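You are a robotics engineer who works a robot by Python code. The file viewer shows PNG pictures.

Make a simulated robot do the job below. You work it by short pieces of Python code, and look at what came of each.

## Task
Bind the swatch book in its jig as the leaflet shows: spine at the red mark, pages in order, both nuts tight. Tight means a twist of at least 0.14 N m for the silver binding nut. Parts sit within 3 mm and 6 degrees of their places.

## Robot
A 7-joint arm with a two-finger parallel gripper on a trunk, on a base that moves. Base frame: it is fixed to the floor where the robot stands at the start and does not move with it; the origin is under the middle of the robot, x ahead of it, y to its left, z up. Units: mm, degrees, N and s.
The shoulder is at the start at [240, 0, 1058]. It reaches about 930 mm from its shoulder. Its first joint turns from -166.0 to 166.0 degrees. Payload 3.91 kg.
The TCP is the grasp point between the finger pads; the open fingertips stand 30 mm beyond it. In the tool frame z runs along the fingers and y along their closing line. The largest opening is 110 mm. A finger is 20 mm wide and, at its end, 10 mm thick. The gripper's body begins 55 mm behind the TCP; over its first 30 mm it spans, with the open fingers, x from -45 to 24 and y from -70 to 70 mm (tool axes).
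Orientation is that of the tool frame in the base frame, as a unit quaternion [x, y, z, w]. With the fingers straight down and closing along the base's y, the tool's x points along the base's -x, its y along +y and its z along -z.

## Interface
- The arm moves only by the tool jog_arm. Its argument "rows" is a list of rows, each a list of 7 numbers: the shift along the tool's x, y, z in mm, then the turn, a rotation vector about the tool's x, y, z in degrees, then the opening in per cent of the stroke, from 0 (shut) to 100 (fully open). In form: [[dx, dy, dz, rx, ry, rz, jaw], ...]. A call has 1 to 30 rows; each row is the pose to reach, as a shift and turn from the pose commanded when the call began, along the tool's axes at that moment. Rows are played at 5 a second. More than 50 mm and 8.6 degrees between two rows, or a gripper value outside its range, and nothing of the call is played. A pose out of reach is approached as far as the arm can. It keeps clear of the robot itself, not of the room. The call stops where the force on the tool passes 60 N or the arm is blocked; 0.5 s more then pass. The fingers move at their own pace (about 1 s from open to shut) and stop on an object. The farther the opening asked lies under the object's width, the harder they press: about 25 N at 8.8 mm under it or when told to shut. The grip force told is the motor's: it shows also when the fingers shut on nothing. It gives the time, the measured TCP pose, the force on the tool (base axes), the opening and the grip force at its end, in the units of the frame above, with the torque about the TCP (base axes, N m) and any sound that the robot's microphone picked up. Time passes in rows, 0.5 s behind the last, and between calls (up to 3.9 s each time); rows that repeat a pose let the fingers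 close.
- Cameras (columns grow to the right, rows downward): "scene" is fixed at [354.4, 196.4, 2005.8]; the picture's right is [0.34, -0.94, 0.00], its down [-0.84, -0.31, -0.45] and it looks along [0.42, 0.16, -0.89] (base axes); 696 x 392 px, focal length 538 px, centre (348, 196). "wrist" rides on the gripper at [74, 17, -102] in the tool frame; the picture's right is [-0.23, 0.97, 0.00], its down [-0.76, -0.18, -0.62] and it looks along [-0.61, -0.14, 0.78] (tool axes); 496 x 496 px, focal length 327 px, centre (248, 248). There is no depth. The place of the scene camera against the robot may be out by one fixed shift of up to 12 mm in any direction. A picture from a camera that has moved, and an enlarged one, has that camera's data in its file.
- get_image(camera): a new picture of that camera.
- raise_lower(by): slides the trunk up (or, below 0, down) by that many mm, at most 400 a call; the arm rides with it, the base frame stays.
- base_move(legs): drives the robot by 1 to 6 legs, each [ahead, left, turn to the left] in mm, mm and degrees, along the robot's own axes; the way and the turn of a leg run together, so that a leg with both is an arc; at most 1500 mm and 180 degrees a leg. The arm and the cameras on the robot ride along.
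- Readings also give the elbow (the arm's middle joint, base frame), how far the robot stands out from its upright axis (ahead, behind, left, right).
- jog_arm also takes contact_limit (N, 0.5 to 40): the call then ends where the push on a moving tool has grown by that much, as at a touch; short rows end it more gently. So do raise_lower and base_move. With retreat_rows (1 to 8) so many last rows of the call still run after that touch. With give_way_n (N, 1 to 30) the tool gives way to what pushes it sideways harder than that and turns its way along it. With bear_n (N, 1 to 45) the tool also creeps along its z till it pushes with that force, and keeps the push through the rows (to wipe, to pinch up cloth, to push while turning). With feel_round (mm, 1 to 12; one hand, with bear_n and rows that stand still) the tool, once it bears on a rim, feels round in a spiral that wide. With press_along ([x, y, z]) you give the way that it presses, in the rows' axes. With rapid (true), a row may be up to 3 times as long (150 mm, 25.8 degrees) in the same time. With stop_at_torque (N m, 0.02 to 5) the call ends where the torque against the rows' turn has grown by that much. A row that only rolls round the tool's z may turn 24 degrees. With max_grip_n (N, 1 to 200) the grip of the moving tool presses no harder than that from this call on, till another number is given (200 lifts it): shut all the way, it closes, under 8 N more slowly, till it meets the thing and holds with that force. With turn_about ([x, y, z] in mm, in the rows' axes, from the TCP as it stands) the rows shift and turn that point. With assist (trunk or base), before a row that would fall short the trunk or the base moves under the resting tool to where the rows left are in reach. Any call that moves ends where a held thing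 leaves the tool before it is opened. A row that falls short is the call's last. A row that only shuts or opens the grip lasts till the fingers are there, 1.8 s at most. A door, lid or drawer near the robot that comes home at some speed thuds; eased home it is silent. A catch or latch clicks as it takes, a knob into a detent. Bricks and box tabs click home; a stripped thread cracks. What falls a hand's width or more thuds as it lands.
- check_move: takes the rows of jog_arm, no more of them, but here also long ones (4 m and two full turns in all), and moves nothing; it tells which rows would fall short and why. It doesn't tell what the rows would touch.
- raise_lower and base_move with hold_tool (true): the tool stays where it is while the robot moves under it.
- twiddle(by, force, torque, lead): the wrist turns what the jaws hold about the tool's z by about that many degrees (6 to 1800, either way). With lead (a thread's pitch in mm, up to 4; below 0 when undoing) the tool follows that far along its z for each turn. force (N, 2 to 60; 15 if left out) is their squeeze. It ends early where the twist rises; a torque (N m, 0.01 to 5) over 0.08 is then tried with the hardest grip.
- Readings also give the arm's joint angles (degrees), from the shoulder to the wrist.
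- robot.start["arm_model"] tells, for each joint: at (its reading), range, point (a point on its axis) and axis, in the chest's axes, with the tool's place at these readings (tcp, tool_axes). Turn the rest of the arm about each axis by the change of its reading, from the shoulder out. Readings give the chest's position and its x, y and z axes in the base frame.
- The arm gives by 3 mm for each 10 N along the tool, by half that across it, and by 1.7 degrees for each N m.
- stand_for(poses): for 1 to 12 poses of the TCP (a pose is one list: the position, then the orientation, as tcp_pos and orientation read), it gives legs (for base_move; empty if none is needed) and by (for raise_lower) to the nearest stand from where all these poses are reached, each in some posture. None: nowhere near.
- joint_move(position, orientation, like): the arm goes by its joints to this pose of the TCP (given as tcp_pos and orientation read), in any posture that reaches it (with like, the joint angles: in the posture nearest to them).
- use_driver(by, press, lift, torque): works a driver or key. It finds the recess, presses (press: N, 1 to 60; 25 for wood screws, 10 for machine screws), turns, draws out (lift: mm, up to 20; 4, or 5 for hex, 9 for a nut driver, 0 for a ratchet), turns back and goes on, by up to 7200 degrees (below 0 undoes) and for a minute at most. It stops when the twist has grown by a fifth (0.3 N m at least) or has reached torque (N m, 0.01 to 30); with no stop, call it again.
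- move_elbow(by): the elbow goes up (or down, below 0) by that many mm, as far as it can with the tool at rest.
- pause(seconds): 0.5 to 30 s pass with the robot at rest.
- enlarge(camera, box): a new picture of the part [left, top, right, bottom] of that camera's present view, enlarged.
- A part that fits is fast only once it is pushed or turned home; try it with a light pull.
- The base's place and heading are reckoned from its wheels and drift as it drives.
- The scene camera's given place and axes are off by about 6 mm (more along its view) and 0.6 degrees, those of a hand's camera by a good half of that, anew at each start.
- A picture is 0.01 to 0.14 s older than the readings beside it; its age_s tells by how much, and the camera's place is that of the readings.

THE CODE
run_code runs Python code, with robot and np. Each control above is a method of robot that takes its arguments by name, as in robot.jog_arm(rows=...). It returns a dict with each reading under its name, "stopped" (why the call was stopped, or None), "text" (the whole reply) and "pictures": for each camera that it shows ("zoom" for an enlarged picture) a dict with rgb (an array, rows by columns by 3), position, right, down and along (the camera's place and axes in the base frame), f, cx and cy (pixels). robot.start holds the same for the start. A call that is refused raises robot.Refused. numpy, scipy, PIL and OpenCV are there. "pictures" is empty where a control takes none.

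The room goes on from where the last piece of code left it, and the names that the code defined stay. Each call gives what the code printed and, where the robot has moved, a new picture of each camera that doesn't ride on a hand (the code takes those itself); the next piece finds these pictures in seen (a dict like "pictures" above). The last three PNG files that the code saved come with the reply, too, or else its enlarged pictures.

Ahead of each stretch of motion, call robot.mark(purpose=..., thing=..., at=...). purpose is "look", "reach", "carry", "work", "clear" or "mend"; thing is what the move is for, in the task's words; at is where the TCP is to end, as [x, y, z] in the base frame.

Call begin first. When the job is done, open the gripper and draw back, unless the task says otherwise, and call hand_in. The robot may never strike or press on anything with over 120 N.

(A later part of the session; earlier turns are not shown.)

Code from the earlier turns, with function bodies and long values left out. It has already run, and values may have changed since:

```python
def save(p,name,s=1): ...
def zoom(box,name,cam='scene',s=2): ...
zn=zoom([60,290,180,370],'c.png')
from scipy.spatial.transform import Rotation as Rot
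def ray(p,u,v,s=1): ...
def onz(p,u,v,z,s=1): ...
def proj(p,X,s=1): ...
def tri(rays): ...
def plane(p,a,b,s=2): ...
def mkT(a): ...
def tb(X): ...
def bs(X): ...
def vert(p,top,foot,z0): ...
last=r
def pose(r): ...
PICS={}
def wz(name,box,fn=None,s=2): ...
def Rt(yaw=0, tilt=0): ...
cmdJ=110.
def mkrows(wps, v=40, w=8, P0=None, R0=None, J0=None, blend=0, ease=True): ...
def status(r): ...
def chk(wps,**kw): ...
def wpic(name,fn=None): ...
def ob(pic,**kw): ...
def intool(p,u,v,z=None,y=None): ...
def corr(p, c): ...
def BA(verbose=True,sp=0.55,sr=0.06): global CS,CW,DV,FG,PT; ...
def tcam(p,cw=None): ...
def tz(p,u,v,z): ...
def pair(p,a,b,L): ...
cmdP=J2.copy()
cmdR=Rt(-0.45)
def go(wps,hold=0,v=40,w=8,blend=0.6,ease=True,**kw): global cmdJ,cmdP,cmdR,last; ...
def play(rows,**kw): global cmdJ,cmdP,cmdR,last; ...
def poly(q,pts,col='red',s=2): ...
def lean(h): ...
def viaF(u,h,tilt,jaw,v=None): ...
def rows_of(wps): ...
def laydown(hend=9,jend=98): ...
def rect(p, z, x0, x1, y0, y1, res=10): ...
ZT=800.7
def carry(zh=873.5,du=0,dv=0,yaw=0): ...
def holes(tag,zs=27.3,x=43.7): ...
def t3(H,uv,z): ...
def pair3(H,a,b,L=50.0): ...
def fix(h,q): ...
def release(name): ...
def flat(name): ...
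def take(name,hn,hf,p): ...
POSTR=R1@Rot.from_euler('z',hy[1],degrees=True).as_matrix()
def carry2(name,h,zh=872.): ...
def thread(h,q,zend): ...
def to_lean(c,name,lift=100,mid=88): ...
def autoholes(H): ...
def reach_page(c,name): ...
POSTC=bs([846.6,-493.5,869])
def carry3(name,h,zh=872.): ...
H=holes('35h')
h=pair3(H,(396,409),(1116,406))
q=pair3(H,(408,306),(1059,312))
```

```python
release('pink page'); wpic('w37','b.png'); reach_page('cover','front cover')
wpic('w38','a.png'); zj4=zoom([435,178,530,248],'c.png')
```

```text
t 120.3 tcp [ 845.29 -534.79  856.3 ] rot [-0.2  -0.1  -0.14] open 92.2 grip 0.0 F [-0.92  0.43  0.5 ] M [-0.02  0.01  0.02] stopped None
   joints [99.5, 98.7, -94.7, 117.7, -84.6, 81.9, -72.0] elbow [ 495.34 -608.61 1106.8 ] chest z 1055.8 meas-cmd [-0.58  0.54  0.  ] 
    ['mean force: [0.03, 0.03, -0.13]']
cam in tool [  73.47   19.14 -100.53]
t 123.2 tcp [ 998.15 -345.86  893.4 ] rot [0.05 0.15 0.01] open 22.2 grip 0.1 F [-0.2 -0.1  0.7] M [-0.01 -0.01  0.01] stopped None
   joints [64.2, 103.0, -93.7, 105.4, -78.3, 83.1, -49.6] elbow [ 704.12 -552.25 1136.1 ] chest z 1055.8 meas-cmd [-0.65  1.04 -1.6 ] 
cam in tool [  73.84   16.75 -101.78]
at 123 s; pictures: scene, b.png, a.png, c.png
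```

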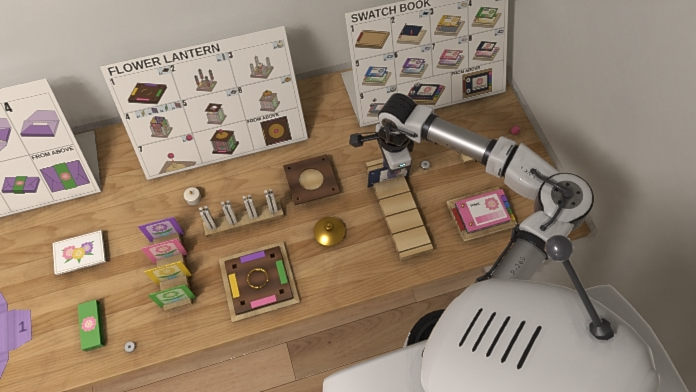

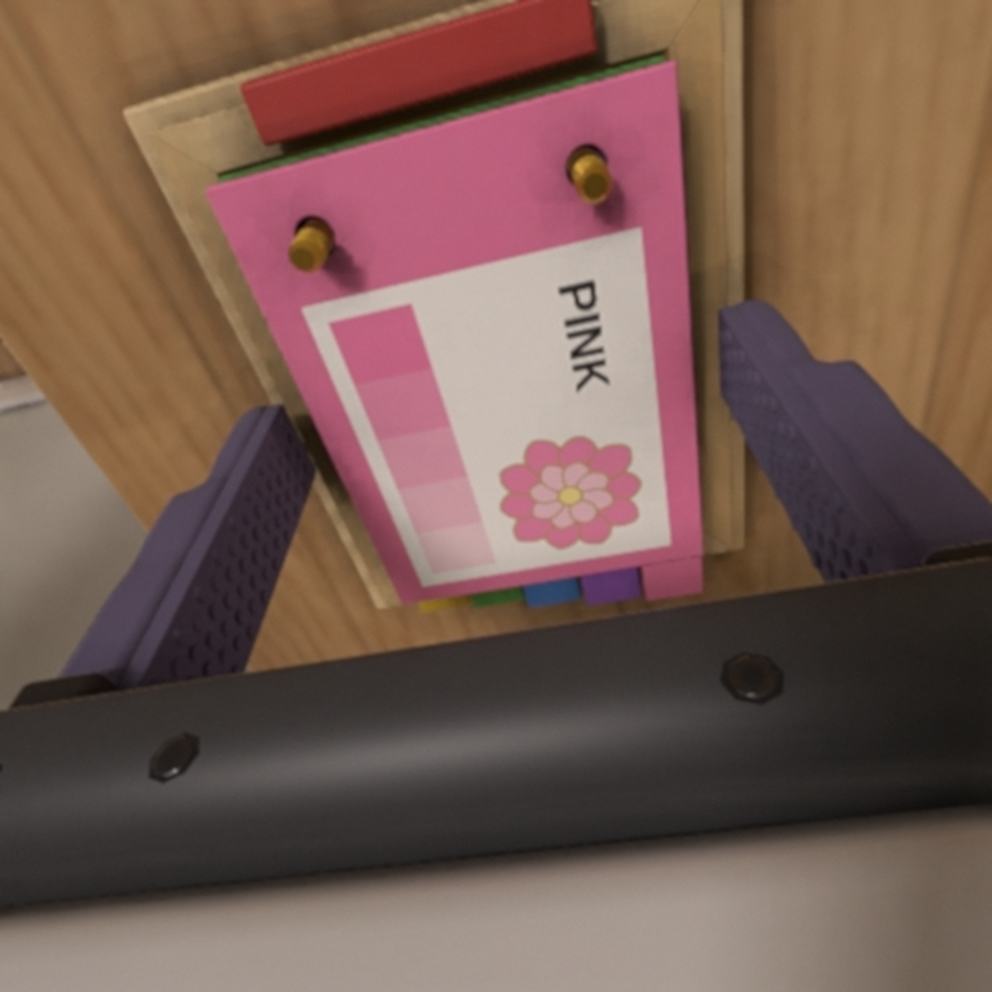

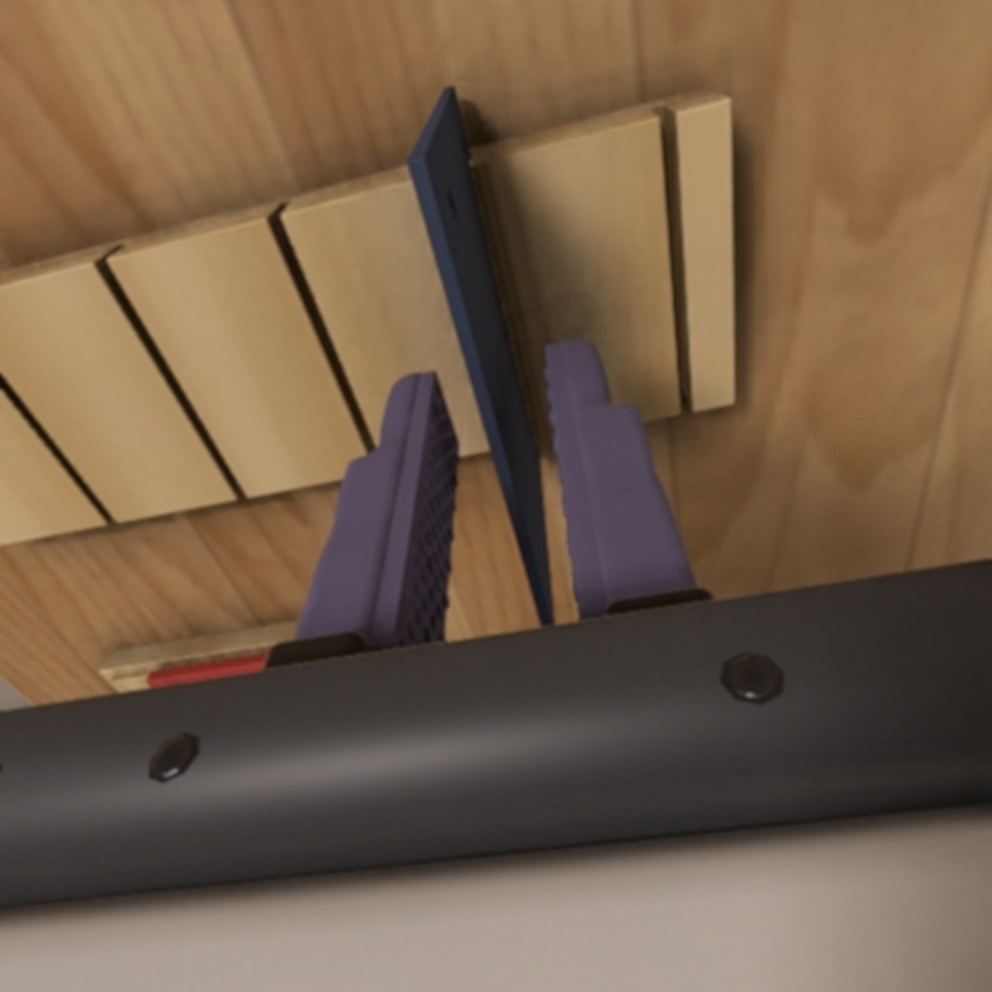

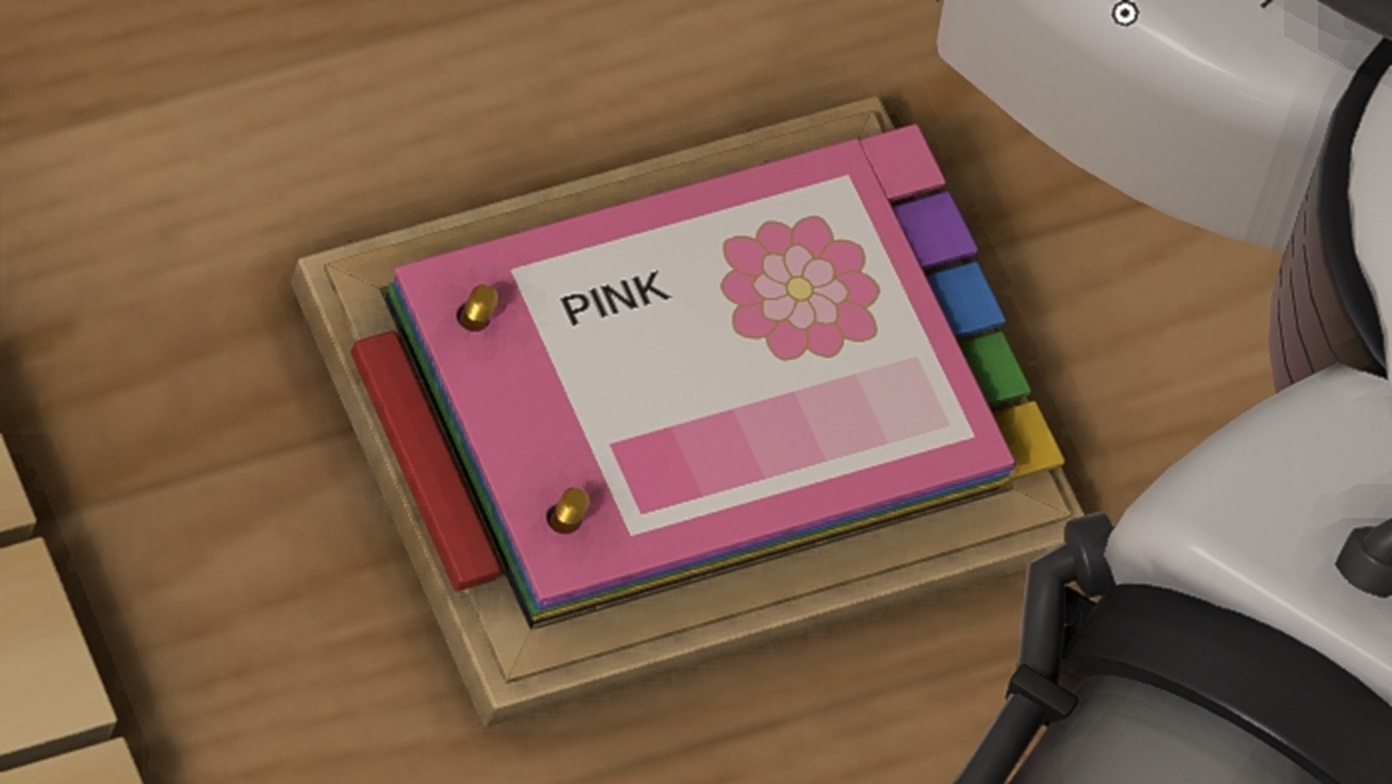

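```python
to_lean('cover','front cover',78,58)
assert last['stopped'] and abs(tb(last['tcp_pos'])[2]-874)<3.5 and last['opening']>0.7
flat('front cover'); wpic('w39','a.png')
```

```text
t 124.4 tcp [ 998.09 -345.94  893.3 ] rot [0.05 0.15 0.01] open 2.1 grip 25.5 F [-0.1  0.2  0.9] M [ 0.01  0.02 -0.02] stopped None
   joints [64.2, 103.0, -93.7, 105.4, -78.3, 83.1, -49.6] elbow [ 704.12 -552.25 1136.1 ] chest z 1055.8 meas-cmd [-0.71  0.96 -1.7 ] 
    ['mean force: [0.3, 0.05, 0.02]']
t 127.1 tcp [ 805.56 -204.34  878.2 ] rot [ 0.25 34.93  0.05] open 2.1 grip 24.9 F [ 0.12 -0.34 -0.4 ] M [-0.01 -0.   -0.01] stopped None
   joints [53.7, 102.4, -99.1, 122.5, -52.1, 90.6, -26.6] elbow [ 755.59 -513.45 1132.4 ] chest z 1058.3 meas-cmd [-1.38  0.66 -1.94] 
t 128.4 tcp [ 804.86 -205.45  872.5 ] rot [ 0.25 34.91 -0.06] open 2.1 grip 24.3 F [0.62 0.16 0.3 ] M [-0.05  0.02 -0.01] stopped stopped in row 4: the force on the tool changed by as much as was asked; the commanded pose now lies on the row's line, as far along as the tool got
   joints [53.5, 102.1, -99.6, 122.4, -52.6, 90.3, -26.6] elbow [ 755.35 -513.27 1128.3 ] chest z 1058.2 meas-cmd [-2.07 -0.45  0.  ] 
t 132.6 tcp [ 794.92 -204.93  838.4 ] rot [-0.15 -0.21  0.11] open 96.9 grip 0.0 F [ 0.4  0.7 -0.2] M [ 0.02 -0.01 -0.01] stopped None
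   joints [61.1, 108.3, -99.2, 145.3, -86.8, 70.0, -7.6] elbow [ 718.   -536.02 1163.3 ] chest z 1058.2 meas-cmd [-1.08  0.07  0.7 ] 
cam in tool [  75.41   18.23 -102.14]
at 133 s; pictures: scene, a.png
```

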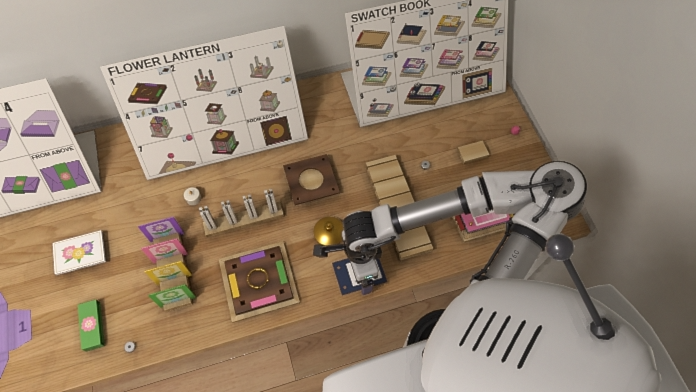

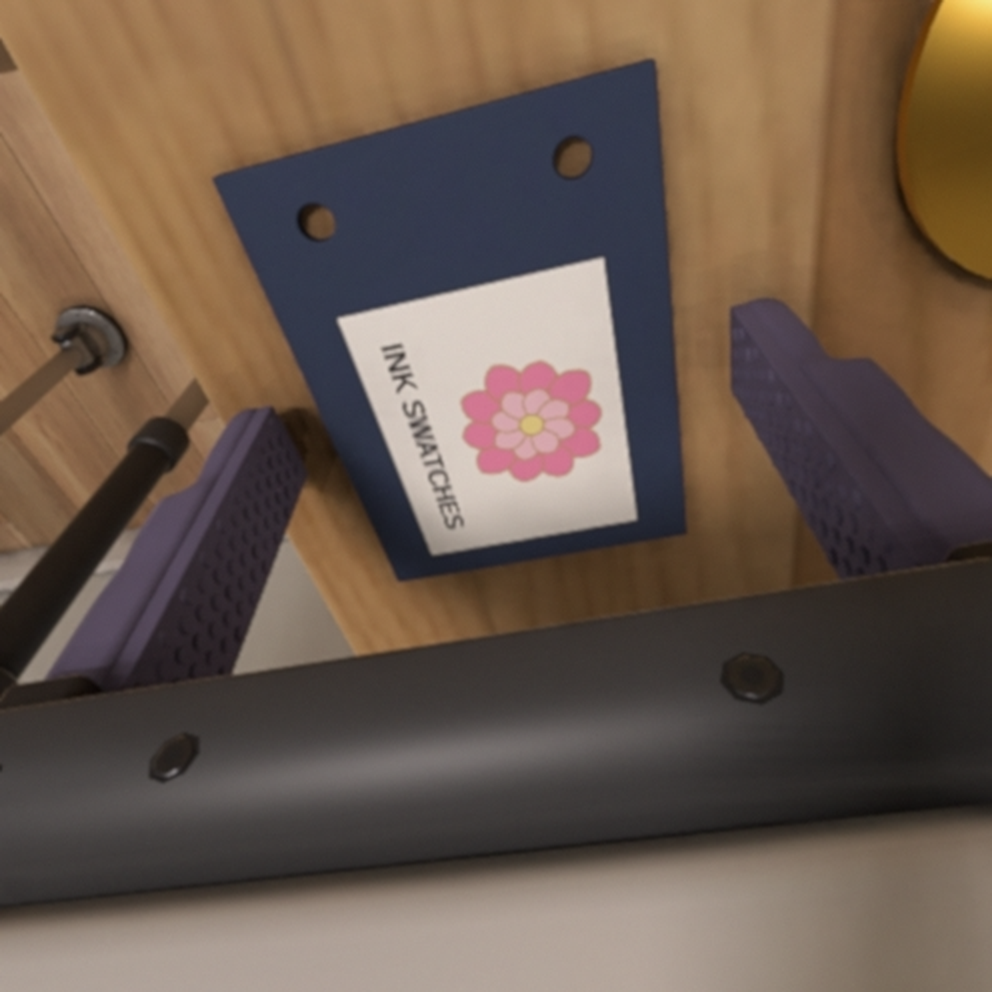

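```python
take('front cover',(317,222),(573,157),PICS['w39'])
H=holes('40h'); h=autoholes(H); print(h)
assert 80<last['opening']<82.5 and abs(h[0][2]-28.1)<1.3 and abs(h[0][0]-43)<3
carry3('front cover',h); H=holes('41h')
```

```text
holes (array([42.92, -1.56, 35.62]), np.float64(-0.09584147372388867))
t 134.3 tcp [ 792.3  -205.11  829.7 ] rot [-0.1  -0.05  0.11] open 93.1 grip 0.1 F [ 0.63 -0.84  0.8 ] M [0.01 0.01 0.03] stopped stopped in row 5: the force on the tool changed by as much as was asked; the commanded pose now lies on the row's line, as far along as the tool got
   joints [60.6, 107.7, -100.9, 145.6, -88.6, 69.5, -6.7] elbow [ 720.87 -532.8  1161.7 ] chest z 1058.2 meas-cmd [-2.14 -0.11  0.  ] 
t 135.5 tcp [ 792.3  -205.11  829.7 ] rot [-0.1  -0.05  0.11] open 81.1 grip 13.5 F [-1.1   0.19  0.4 ] M [-0.04  0.01  0.01] stopped None
   joints [60.6, 107.7, -100.9, 145.6, -88.6, 69.5, -6.7] elbow [ 720.87 -532.8  1161.7 ] chest z 1058.2 meas-cmd [-2.14 -0.11  0.  ] 
    ['mean force: [-0.25, 0.22, 0.27]']
hole (np.float64(387.75), np.float64(408.0)) 286.5 270.0
hole (np.float64(1125.0), np.float64(410.25)) 294.0 313.5
(array([42.87,  0.14, 27.45]), np.float64(-0.01247496325612416))
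t 138.6 tcp [ 845.  -535.7  872.5] rot [-0.15 -0.21  0.11] open 81.1 grip 13.8 F [ 0.3  0.4 -0.5] M [ 0.03  0.   -0.02] stopped None
   joints [99.9, 100.0, -93.1, 117.5, -82.8, 82.7, -72.9] elbow [ 494.03 -607.02 1117.3 ] chest z 1058.3 meas-cmd [-1.36  0.68  0.5 ]
at 139 s; pictures: scene, h.png
```

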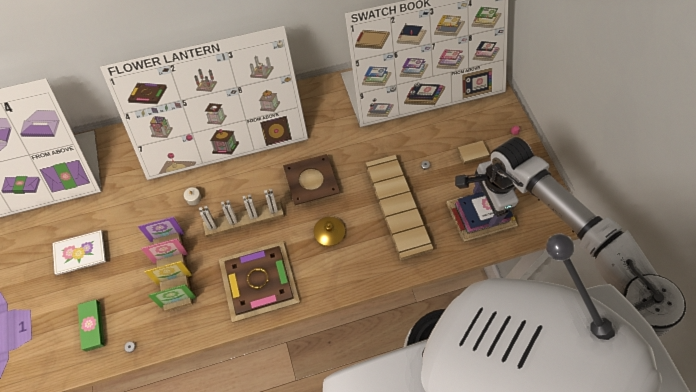

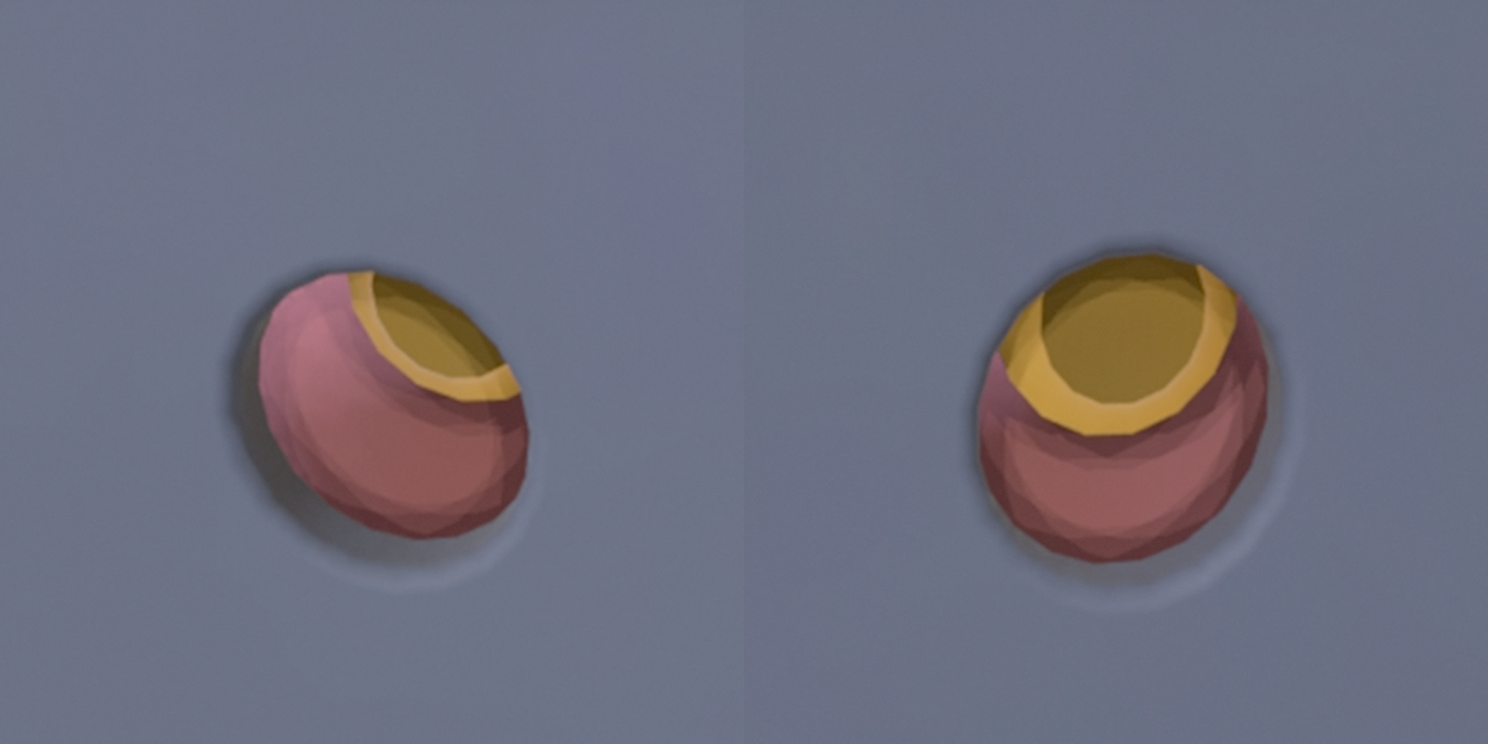

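```python
h=pair3(H,(394.5,405),(1124,408)); q=pair3(H,(450,298),(1123.5,314)); print(h,q)
qq=(np.array([*(h[0][:2]+0.65*(q[0][:2]-h[0][:2])),q[0][2]]),q[1])
thread(h,qq,857); wpic('w42','a.png')
```

```text
(array([42.8 ,  0.17, 27.97]), np.float64(-0.03914234311997804)) (array([43.69,  0.86, 33.26]), np.float64(0.07328016487255654))
posts (array([43.38,  0.62, 33.26]), np.float64(0.07328016487255654))
shift tool [0.58 0.37 0.  ] turn 0.11242250799253457
gap 4.092278934290294 post in cmd frame [ 847.07 -493.    872.  ]
t 140.6 tcp [ 845.58 -535.75  857.4 ] rot [-0.1  -0.05  0.11] open 81.1 grip 14.1 F [-0.94  0.07  1.  ] M [-0.03  0.02 -0.06] stopped stopped in row 6: the force on the tool changed by as much as was asked; the commanded pose now lies on the row's line, as far along as the tool got
   joints [99.5, 99.0, -94.9, 117.6, -84.5, 81.6, -72.4] elbow [ 493.01 -612.61 1111.4 ] chest z 1058.2 meas-cmd [-1.15  0.04  0.  ] 
cam in tool [  75.38   18.61 -101.62]
at 141 s; pictures: scene, a.png
```

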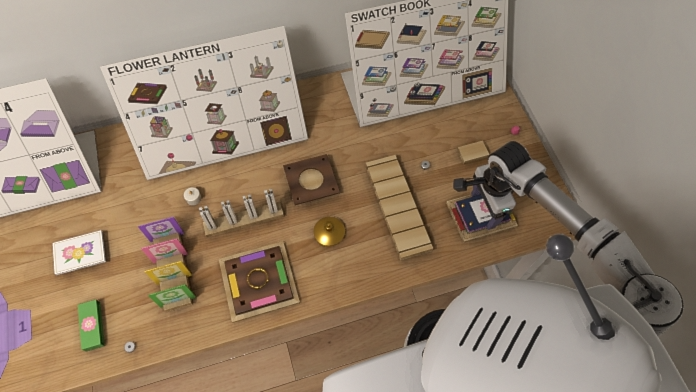

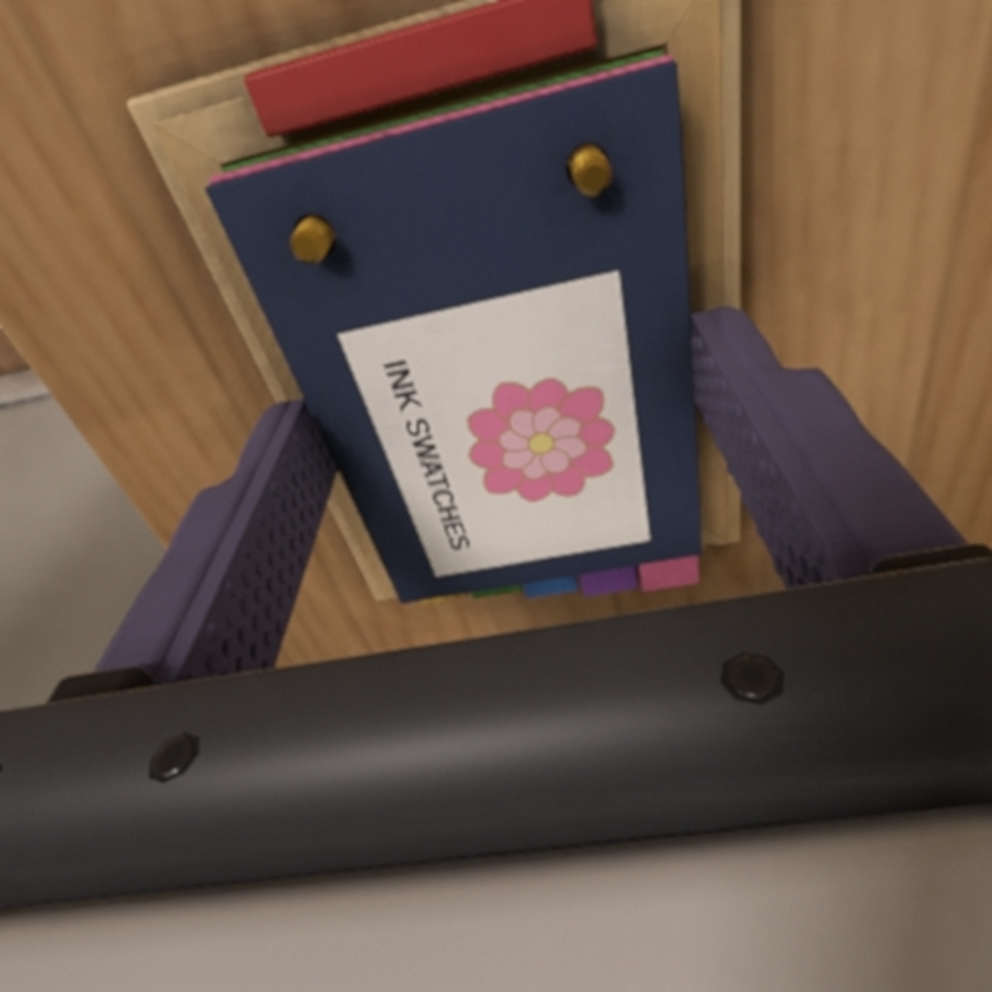

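```python
release('front cover'); H=holes('43h',zs=23,x=43); Pj,Rj=cmdP.copy(),cmdR.copy()
ob('15nut',nut1=(494,494)); BA(False); print('nut1',tb(PT['nut1']))
p=corr(PICS['15nut'],CW); zt=PT['nut1'][2]
print('dia',np.linalg.norm(onz(p,318,466,zt-.5,2)-onz(p,672,475,zt-.5,2)),'hole',np.linalg.norm(onz(p,440,494,zt,2)-onz(p,548,494,zt,2)))
print('height',[tb(x) for x in vert(p,(480,355),(484,266),ZT)])
q=corr(zn,CS); print('nut2',tb(onz(q,787,555,ZT+10.5,2)))
```

```text
t 141.3 tcp [ 845.58 -535.75  857.4 ] rot [-0.15  0.05 -0.5 ] open 92.0 grip 0.0 F [0.59 0.8  0.4 ] M [-0.01  0.04  0.  ] stopped None
   joints [99.5, 99.0, -94.9, 117.6, -84.5, 81.6, -71.9] elbow [ 493.01 -612.61 1111.4 ] chest z 1058.3 meas-cmd [-1.15  0.04  0.  ] 
    ['mean force: [0.32, 0.15, 0.15]']
nut1 [1017.13 -454.58  811.41]
dia 22.342322664332137 hole 6.8297294632080945
height [array([1018.58, -445.09,  800.7 ]), array([1018.42, -445.05,  808.84])]
nut2 [774.15 320.62 811.2 ]
at 141 s; pictures: scene, h.png
```

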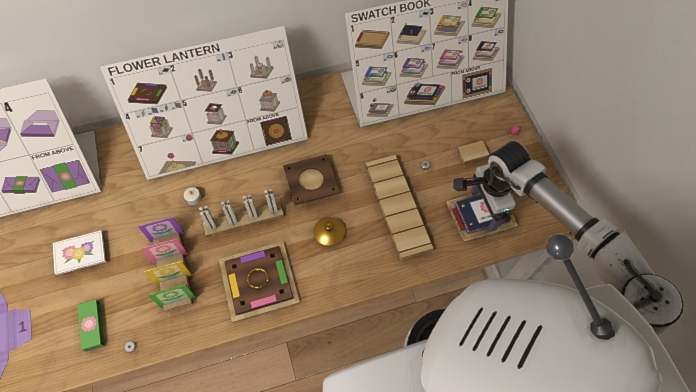

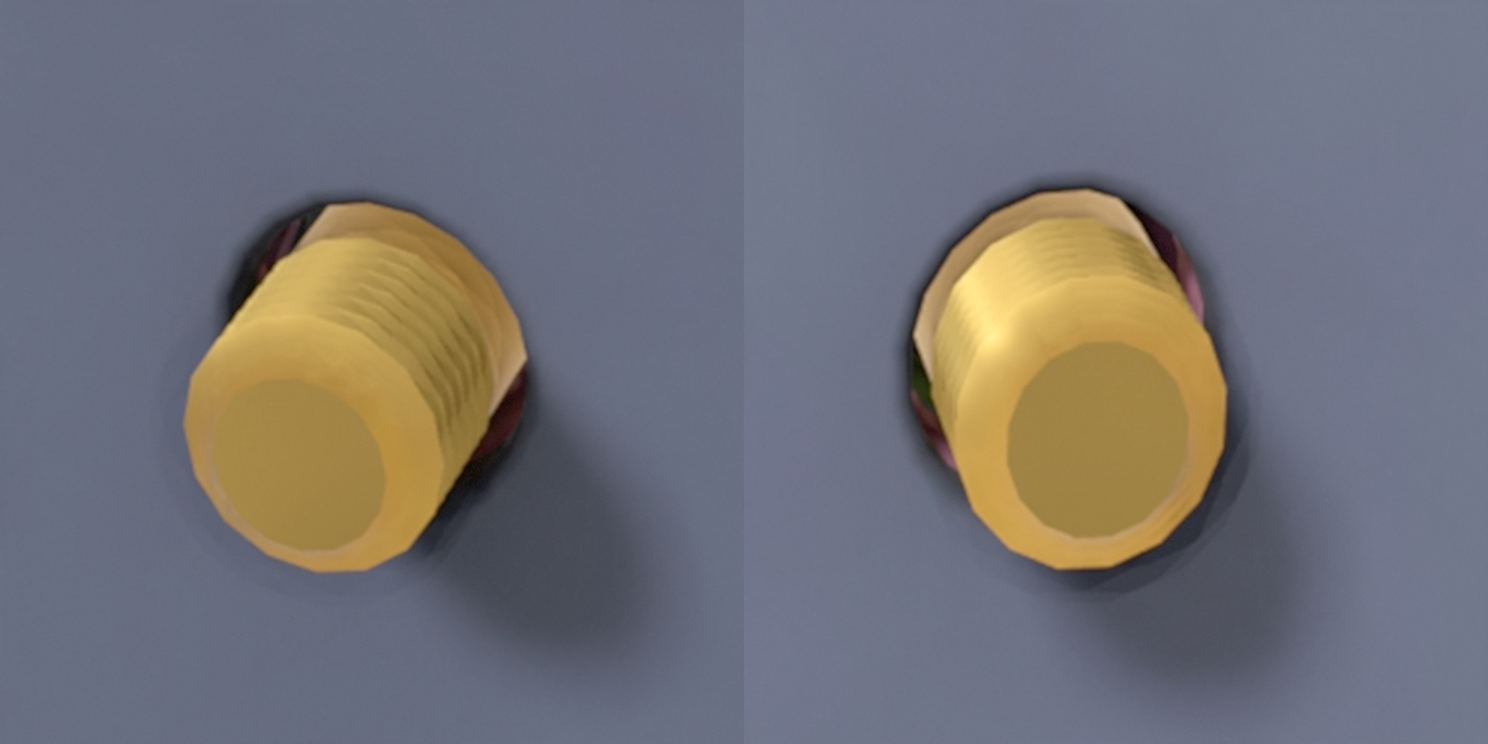

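```python
q=pair3(H,(299,465),(1098,439)); print(q)
QN=Pj+Rj@t3(H,(299,465),q[0][2]); QF=Pj+Rj@t3(H,(1098,439),q[0][2]); print(tb(QN),tb(QF))
pj=wz('43all',[90,0,370,280],'b.png')
N1=PT['nut1'].copy(); N1[2]=ZT+32
robot.mark(purpose='reach',thing='binding nut',at=list(N1))
c0=tb(cmdP)
r=go([(bs([c0[0],c0[1],c0[2]+32]),cmdR,92),(N1+bs([-50,-20,55]),Rt(),44),(N1+[0,0,42],Rt(),40),(N1+[0,0,20],Rt(),40)],v=36,max_grip_n=200)
wpic('w44','a.png'); wz('44n',[195,140,295,240],'c.png')
```

```text
(array([42.73, -0.81, 18.2 ]), np.float64(-0.48043253958687515))
[ 821.09 -493.16  839.2 ] [ 871.09 -492.96  839.2 ]
t 143.7 tcp [1017.65 -453.34  851.6 ] rot [-0.15  0.05 -0.14] open 40.4 grip 0.1 F [-0.38 -0.34 -0.2 ] M [ 0.02 -0.02  0.  ] stopped None
   joints [69.2, 97.5, -97.1, 95.0, -83.3, 82.4, -64.7] elbow [ 679.03 -572.87 1101.4 ] chest z 1058.3 meas-cmd [ 0.52  1.24 -1.1 ] 
cam in tool [  74.88   16.74 -101.22]
at 144 s; pictures: scene, b.png, a.png, c.png
```

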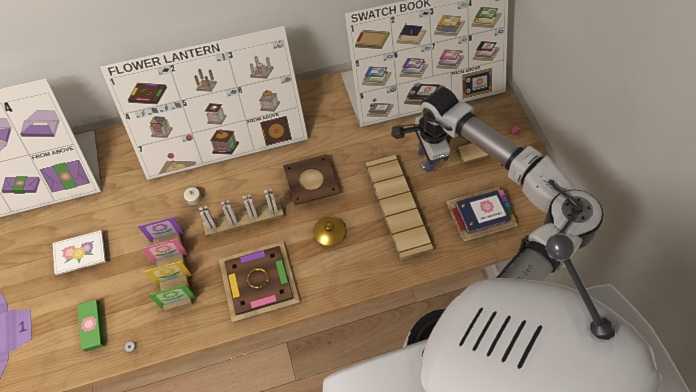

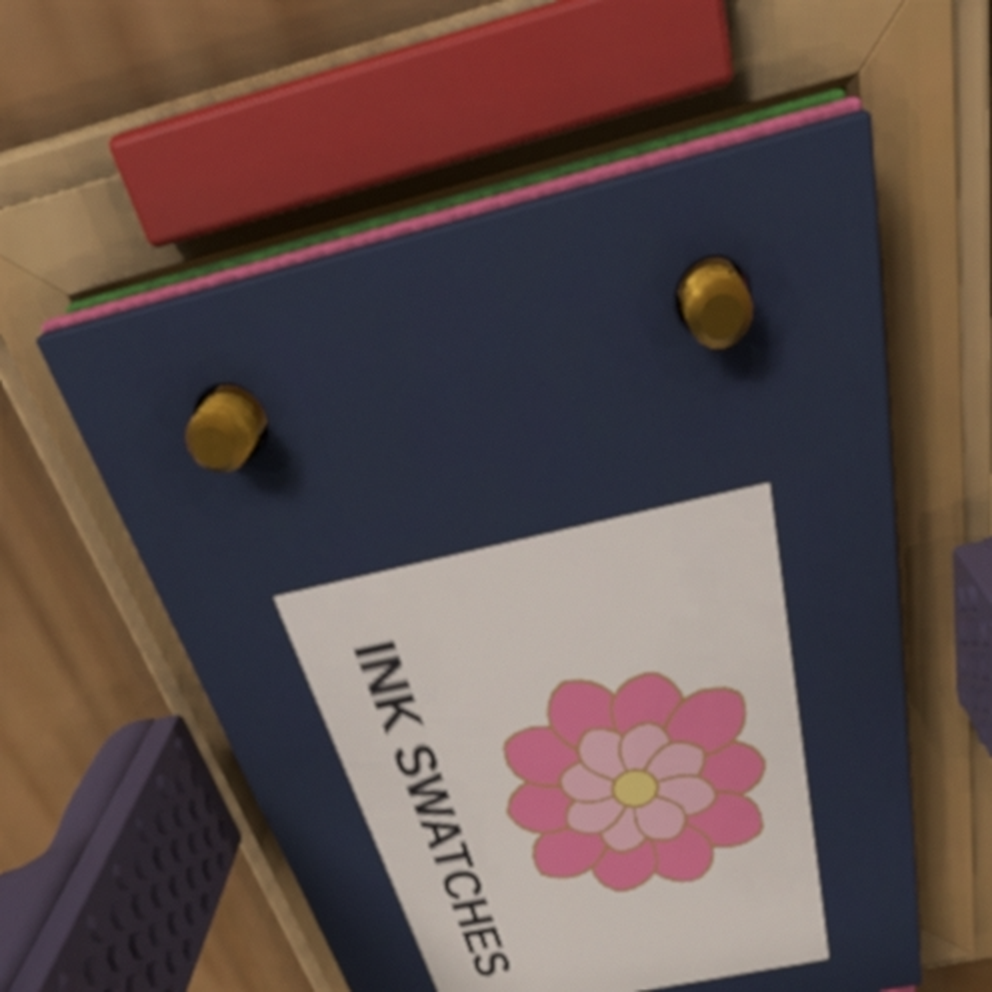

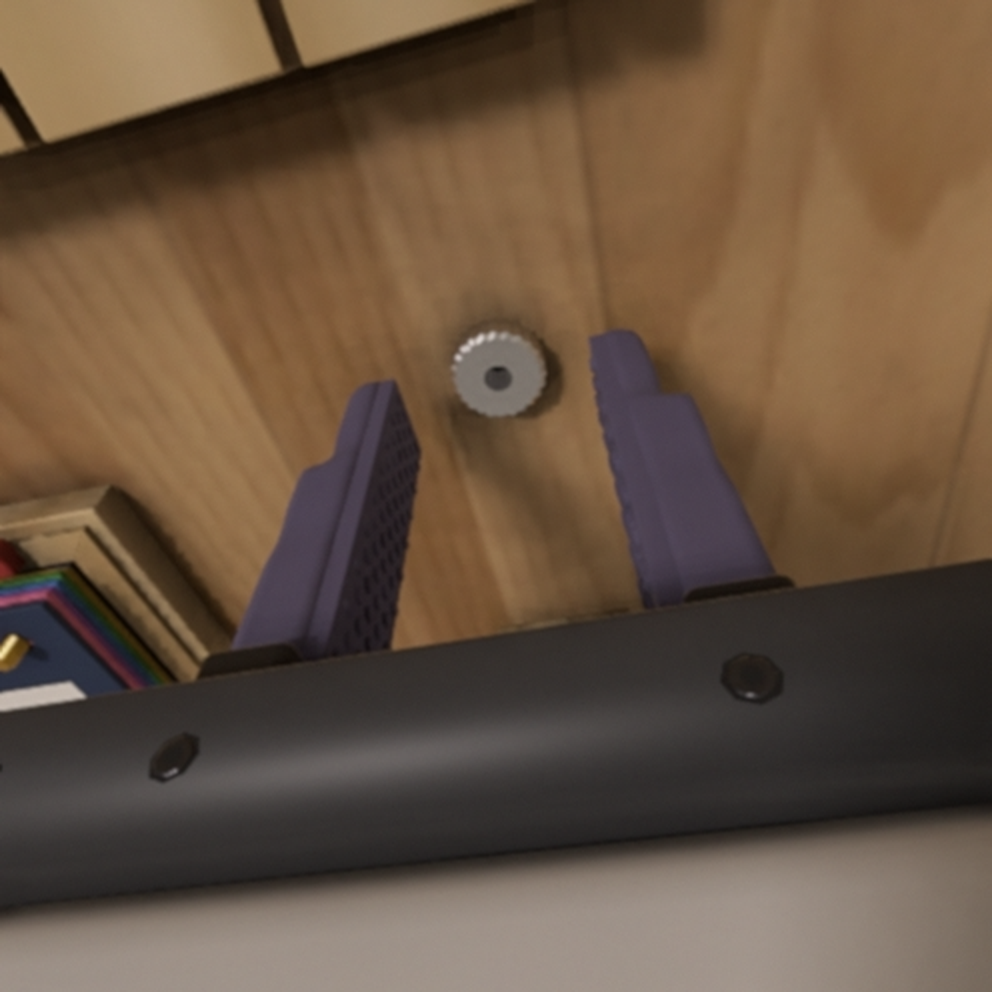

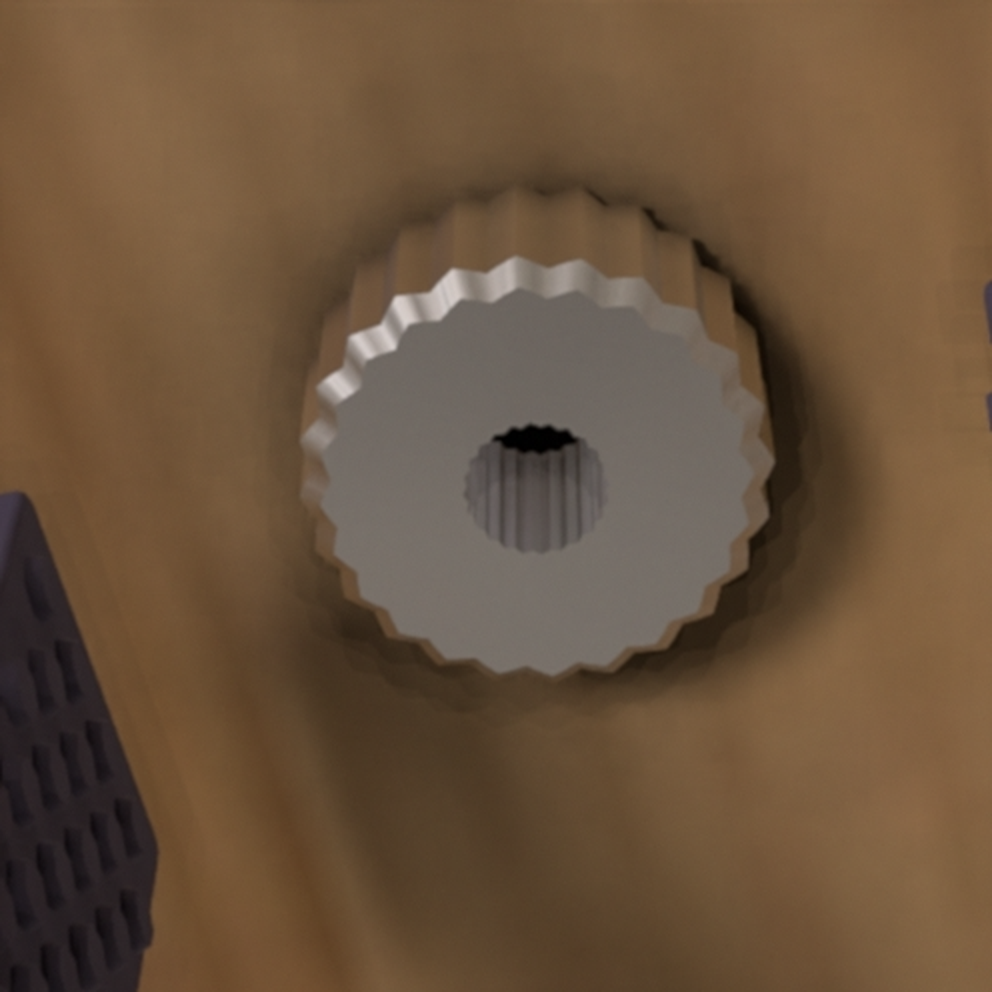

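```python
p=PICS['44n']; zt=852.2-ZT
e=tz(p,536,453,zt); o,d=ray(tcam(p),537,553,2); t=((e-o)[:2]@d[:2])/(d[:2]@d[:2]); top=o+d*t; print('height',zt-top[2])
hn=10.; c=tz(p,536,488,zt-hn); print(c,'dia',np.linalg.norm(tz(p,300,442,zt-hn+1)-tz(p,769,518,zt-hn+1)),'hole',np.linalg.norm(tz(p,464,488,zt-hn)-tz(p,608,488,zt-hn)))
P=cmdP+cmdR@np.array([c[0],c[1],0]); P[2]=ZT+32.3
r=go([(P+[0,0,8],cmdR,36),(P,cmdR,34)],v=12)
r=go([(cmdP,cmdR,0)],max_grip_n=18)
wpic('w45','a.png'); wz('45n',[195,150,295,250],'c.png')
```

```text
height 10.205191437374097
[-1.02 -0.69 41.5 ] dia 22.757753859069666 hole 6.835724015849945
t 145.2 tcp [1015.28 -454.69  832.  ] rot [-0.21  0.15 -0.14] open 38.2 grip 0.2 F [-1.1  -0.31 -0.1 ] M [-0.    0.01 -0.02] stopped None
   joints [69.2, 96.1, -98.7, 95.1, -84.8, 81.0, -64.5] elbow [ 678.8  -573.69 1089.5 ] chest z 1058.3 meas-cmd [-1.17  0.91 -1.  ] 
t 146.7 tcp [1015.28 -454.69  832.1 ] rot [-0.21  0.15 -0.14] open 19.7 grip 15.3 F [-0.3 -0.4  0.2] M [-0.01 -0.02 -0.01] stopped None
   joints [69.2, 96.1, -98.7, 95.1, -84.8, 81.0, -64.5] elbow [ 678.8  -573.69 1089.5 ] chest z 1058.3 meas-cmd [-1.17  0.91 -0.9 ] 
    ['mean force: [0.16, 0.1, 0.17]']
cam in tool [  73.57   17.53 -102.41]
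at 147 s; pictures: scene, a.png, c.png
```

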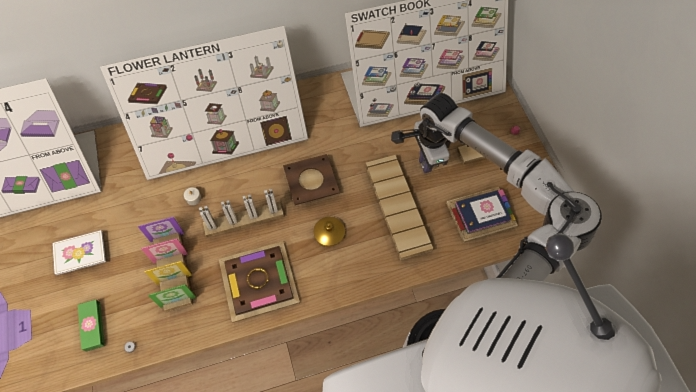

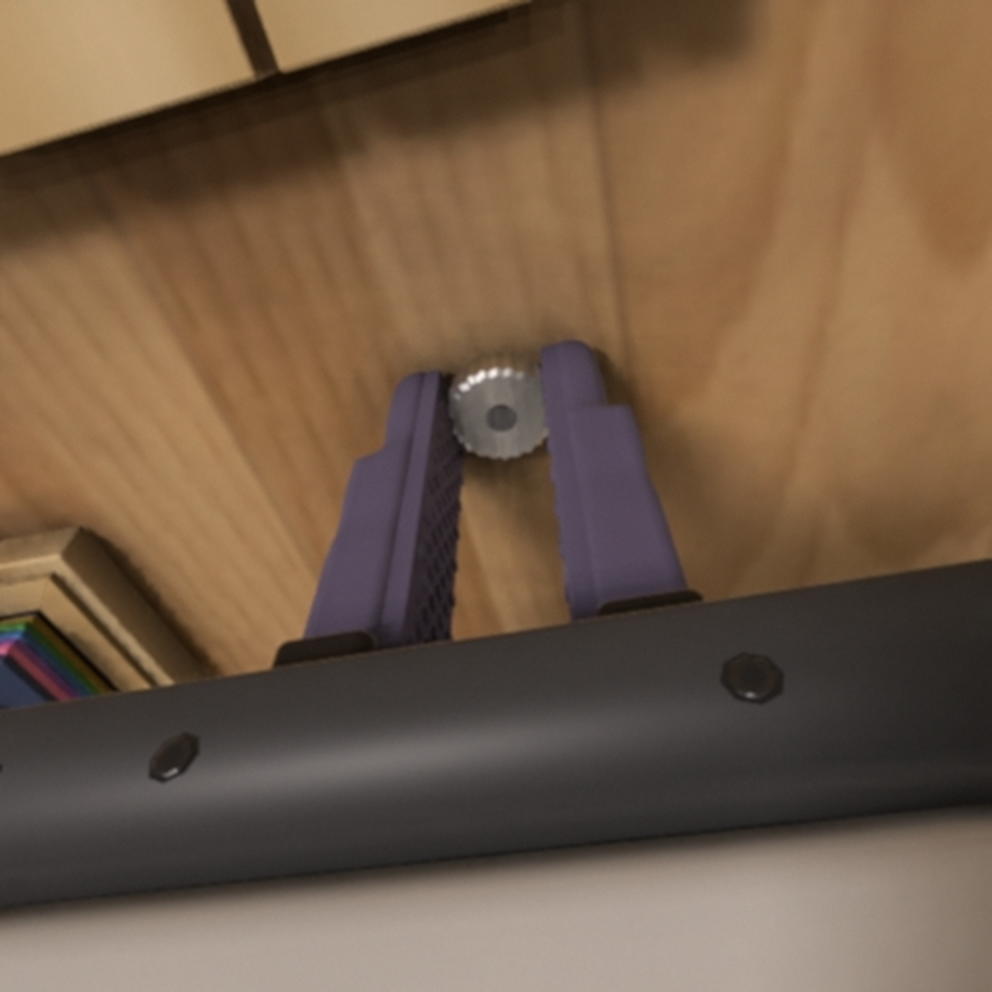

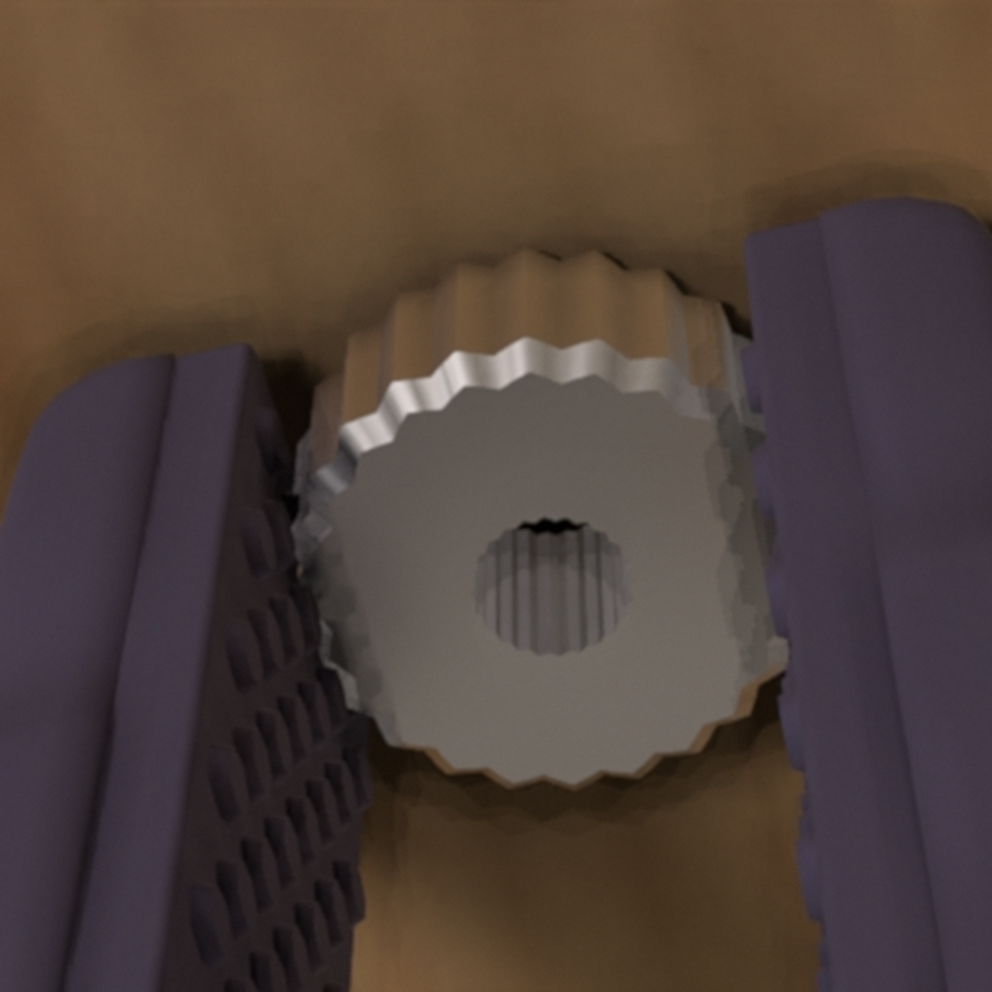

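```python
for z in (20.6,21.6,22.6): print(tz(PICS['45n'],552,587,z), np.linalg.norm(tz(PICS['45n'],473,590,z)-tz(PICS['45n'],631,584,z)))
nc=tz(PICS['45n'],552,587,21.6)
P=QF-Rt()@np.array([nc[0],nc[1],0]); P[2]=874.5
robot.mark(purpose='carry',thing='binding nut',at=[P[0],P[1],869])
c0=tb(cmdP)
r=go([(bs([c0[0],c0[1],885]),Rt(),0),(P+[0,0,16],Rt(),0),(P,Rt(),0)],v=32)
wpic('w46','a.png'); wz('46n',[110,110,330,330],'c.png')
```

```text
[ 0.67  0.33 20.6 ] 6.650721290038196
[ 0.07  0.2  21.6 ] 6.7074988070441535
[-0.53  0.07 22.6 ] 6.764276324050113
t 148.8 tcp [ 869.87 -491.65  873.5 ] rot [-0.21  0.15 -0.14] open 19.7 grip 14.5 F [-0.32  0.24 -0.3 ] M [ 0.   -0.03  0.03] stopped None
   joints [93.9, 101.1, -93.3, 118.9, -82.0, 81.9, -65.4] elbow [ 530.92 -608.45 1126.3 ] chest z 1058.3 meas-cmd [-1.02  1.37 -1.  ] 
cam in tool [  73.65   17.08 -102.61]
at 149 s; pictures: scene, a.png, c.png
```

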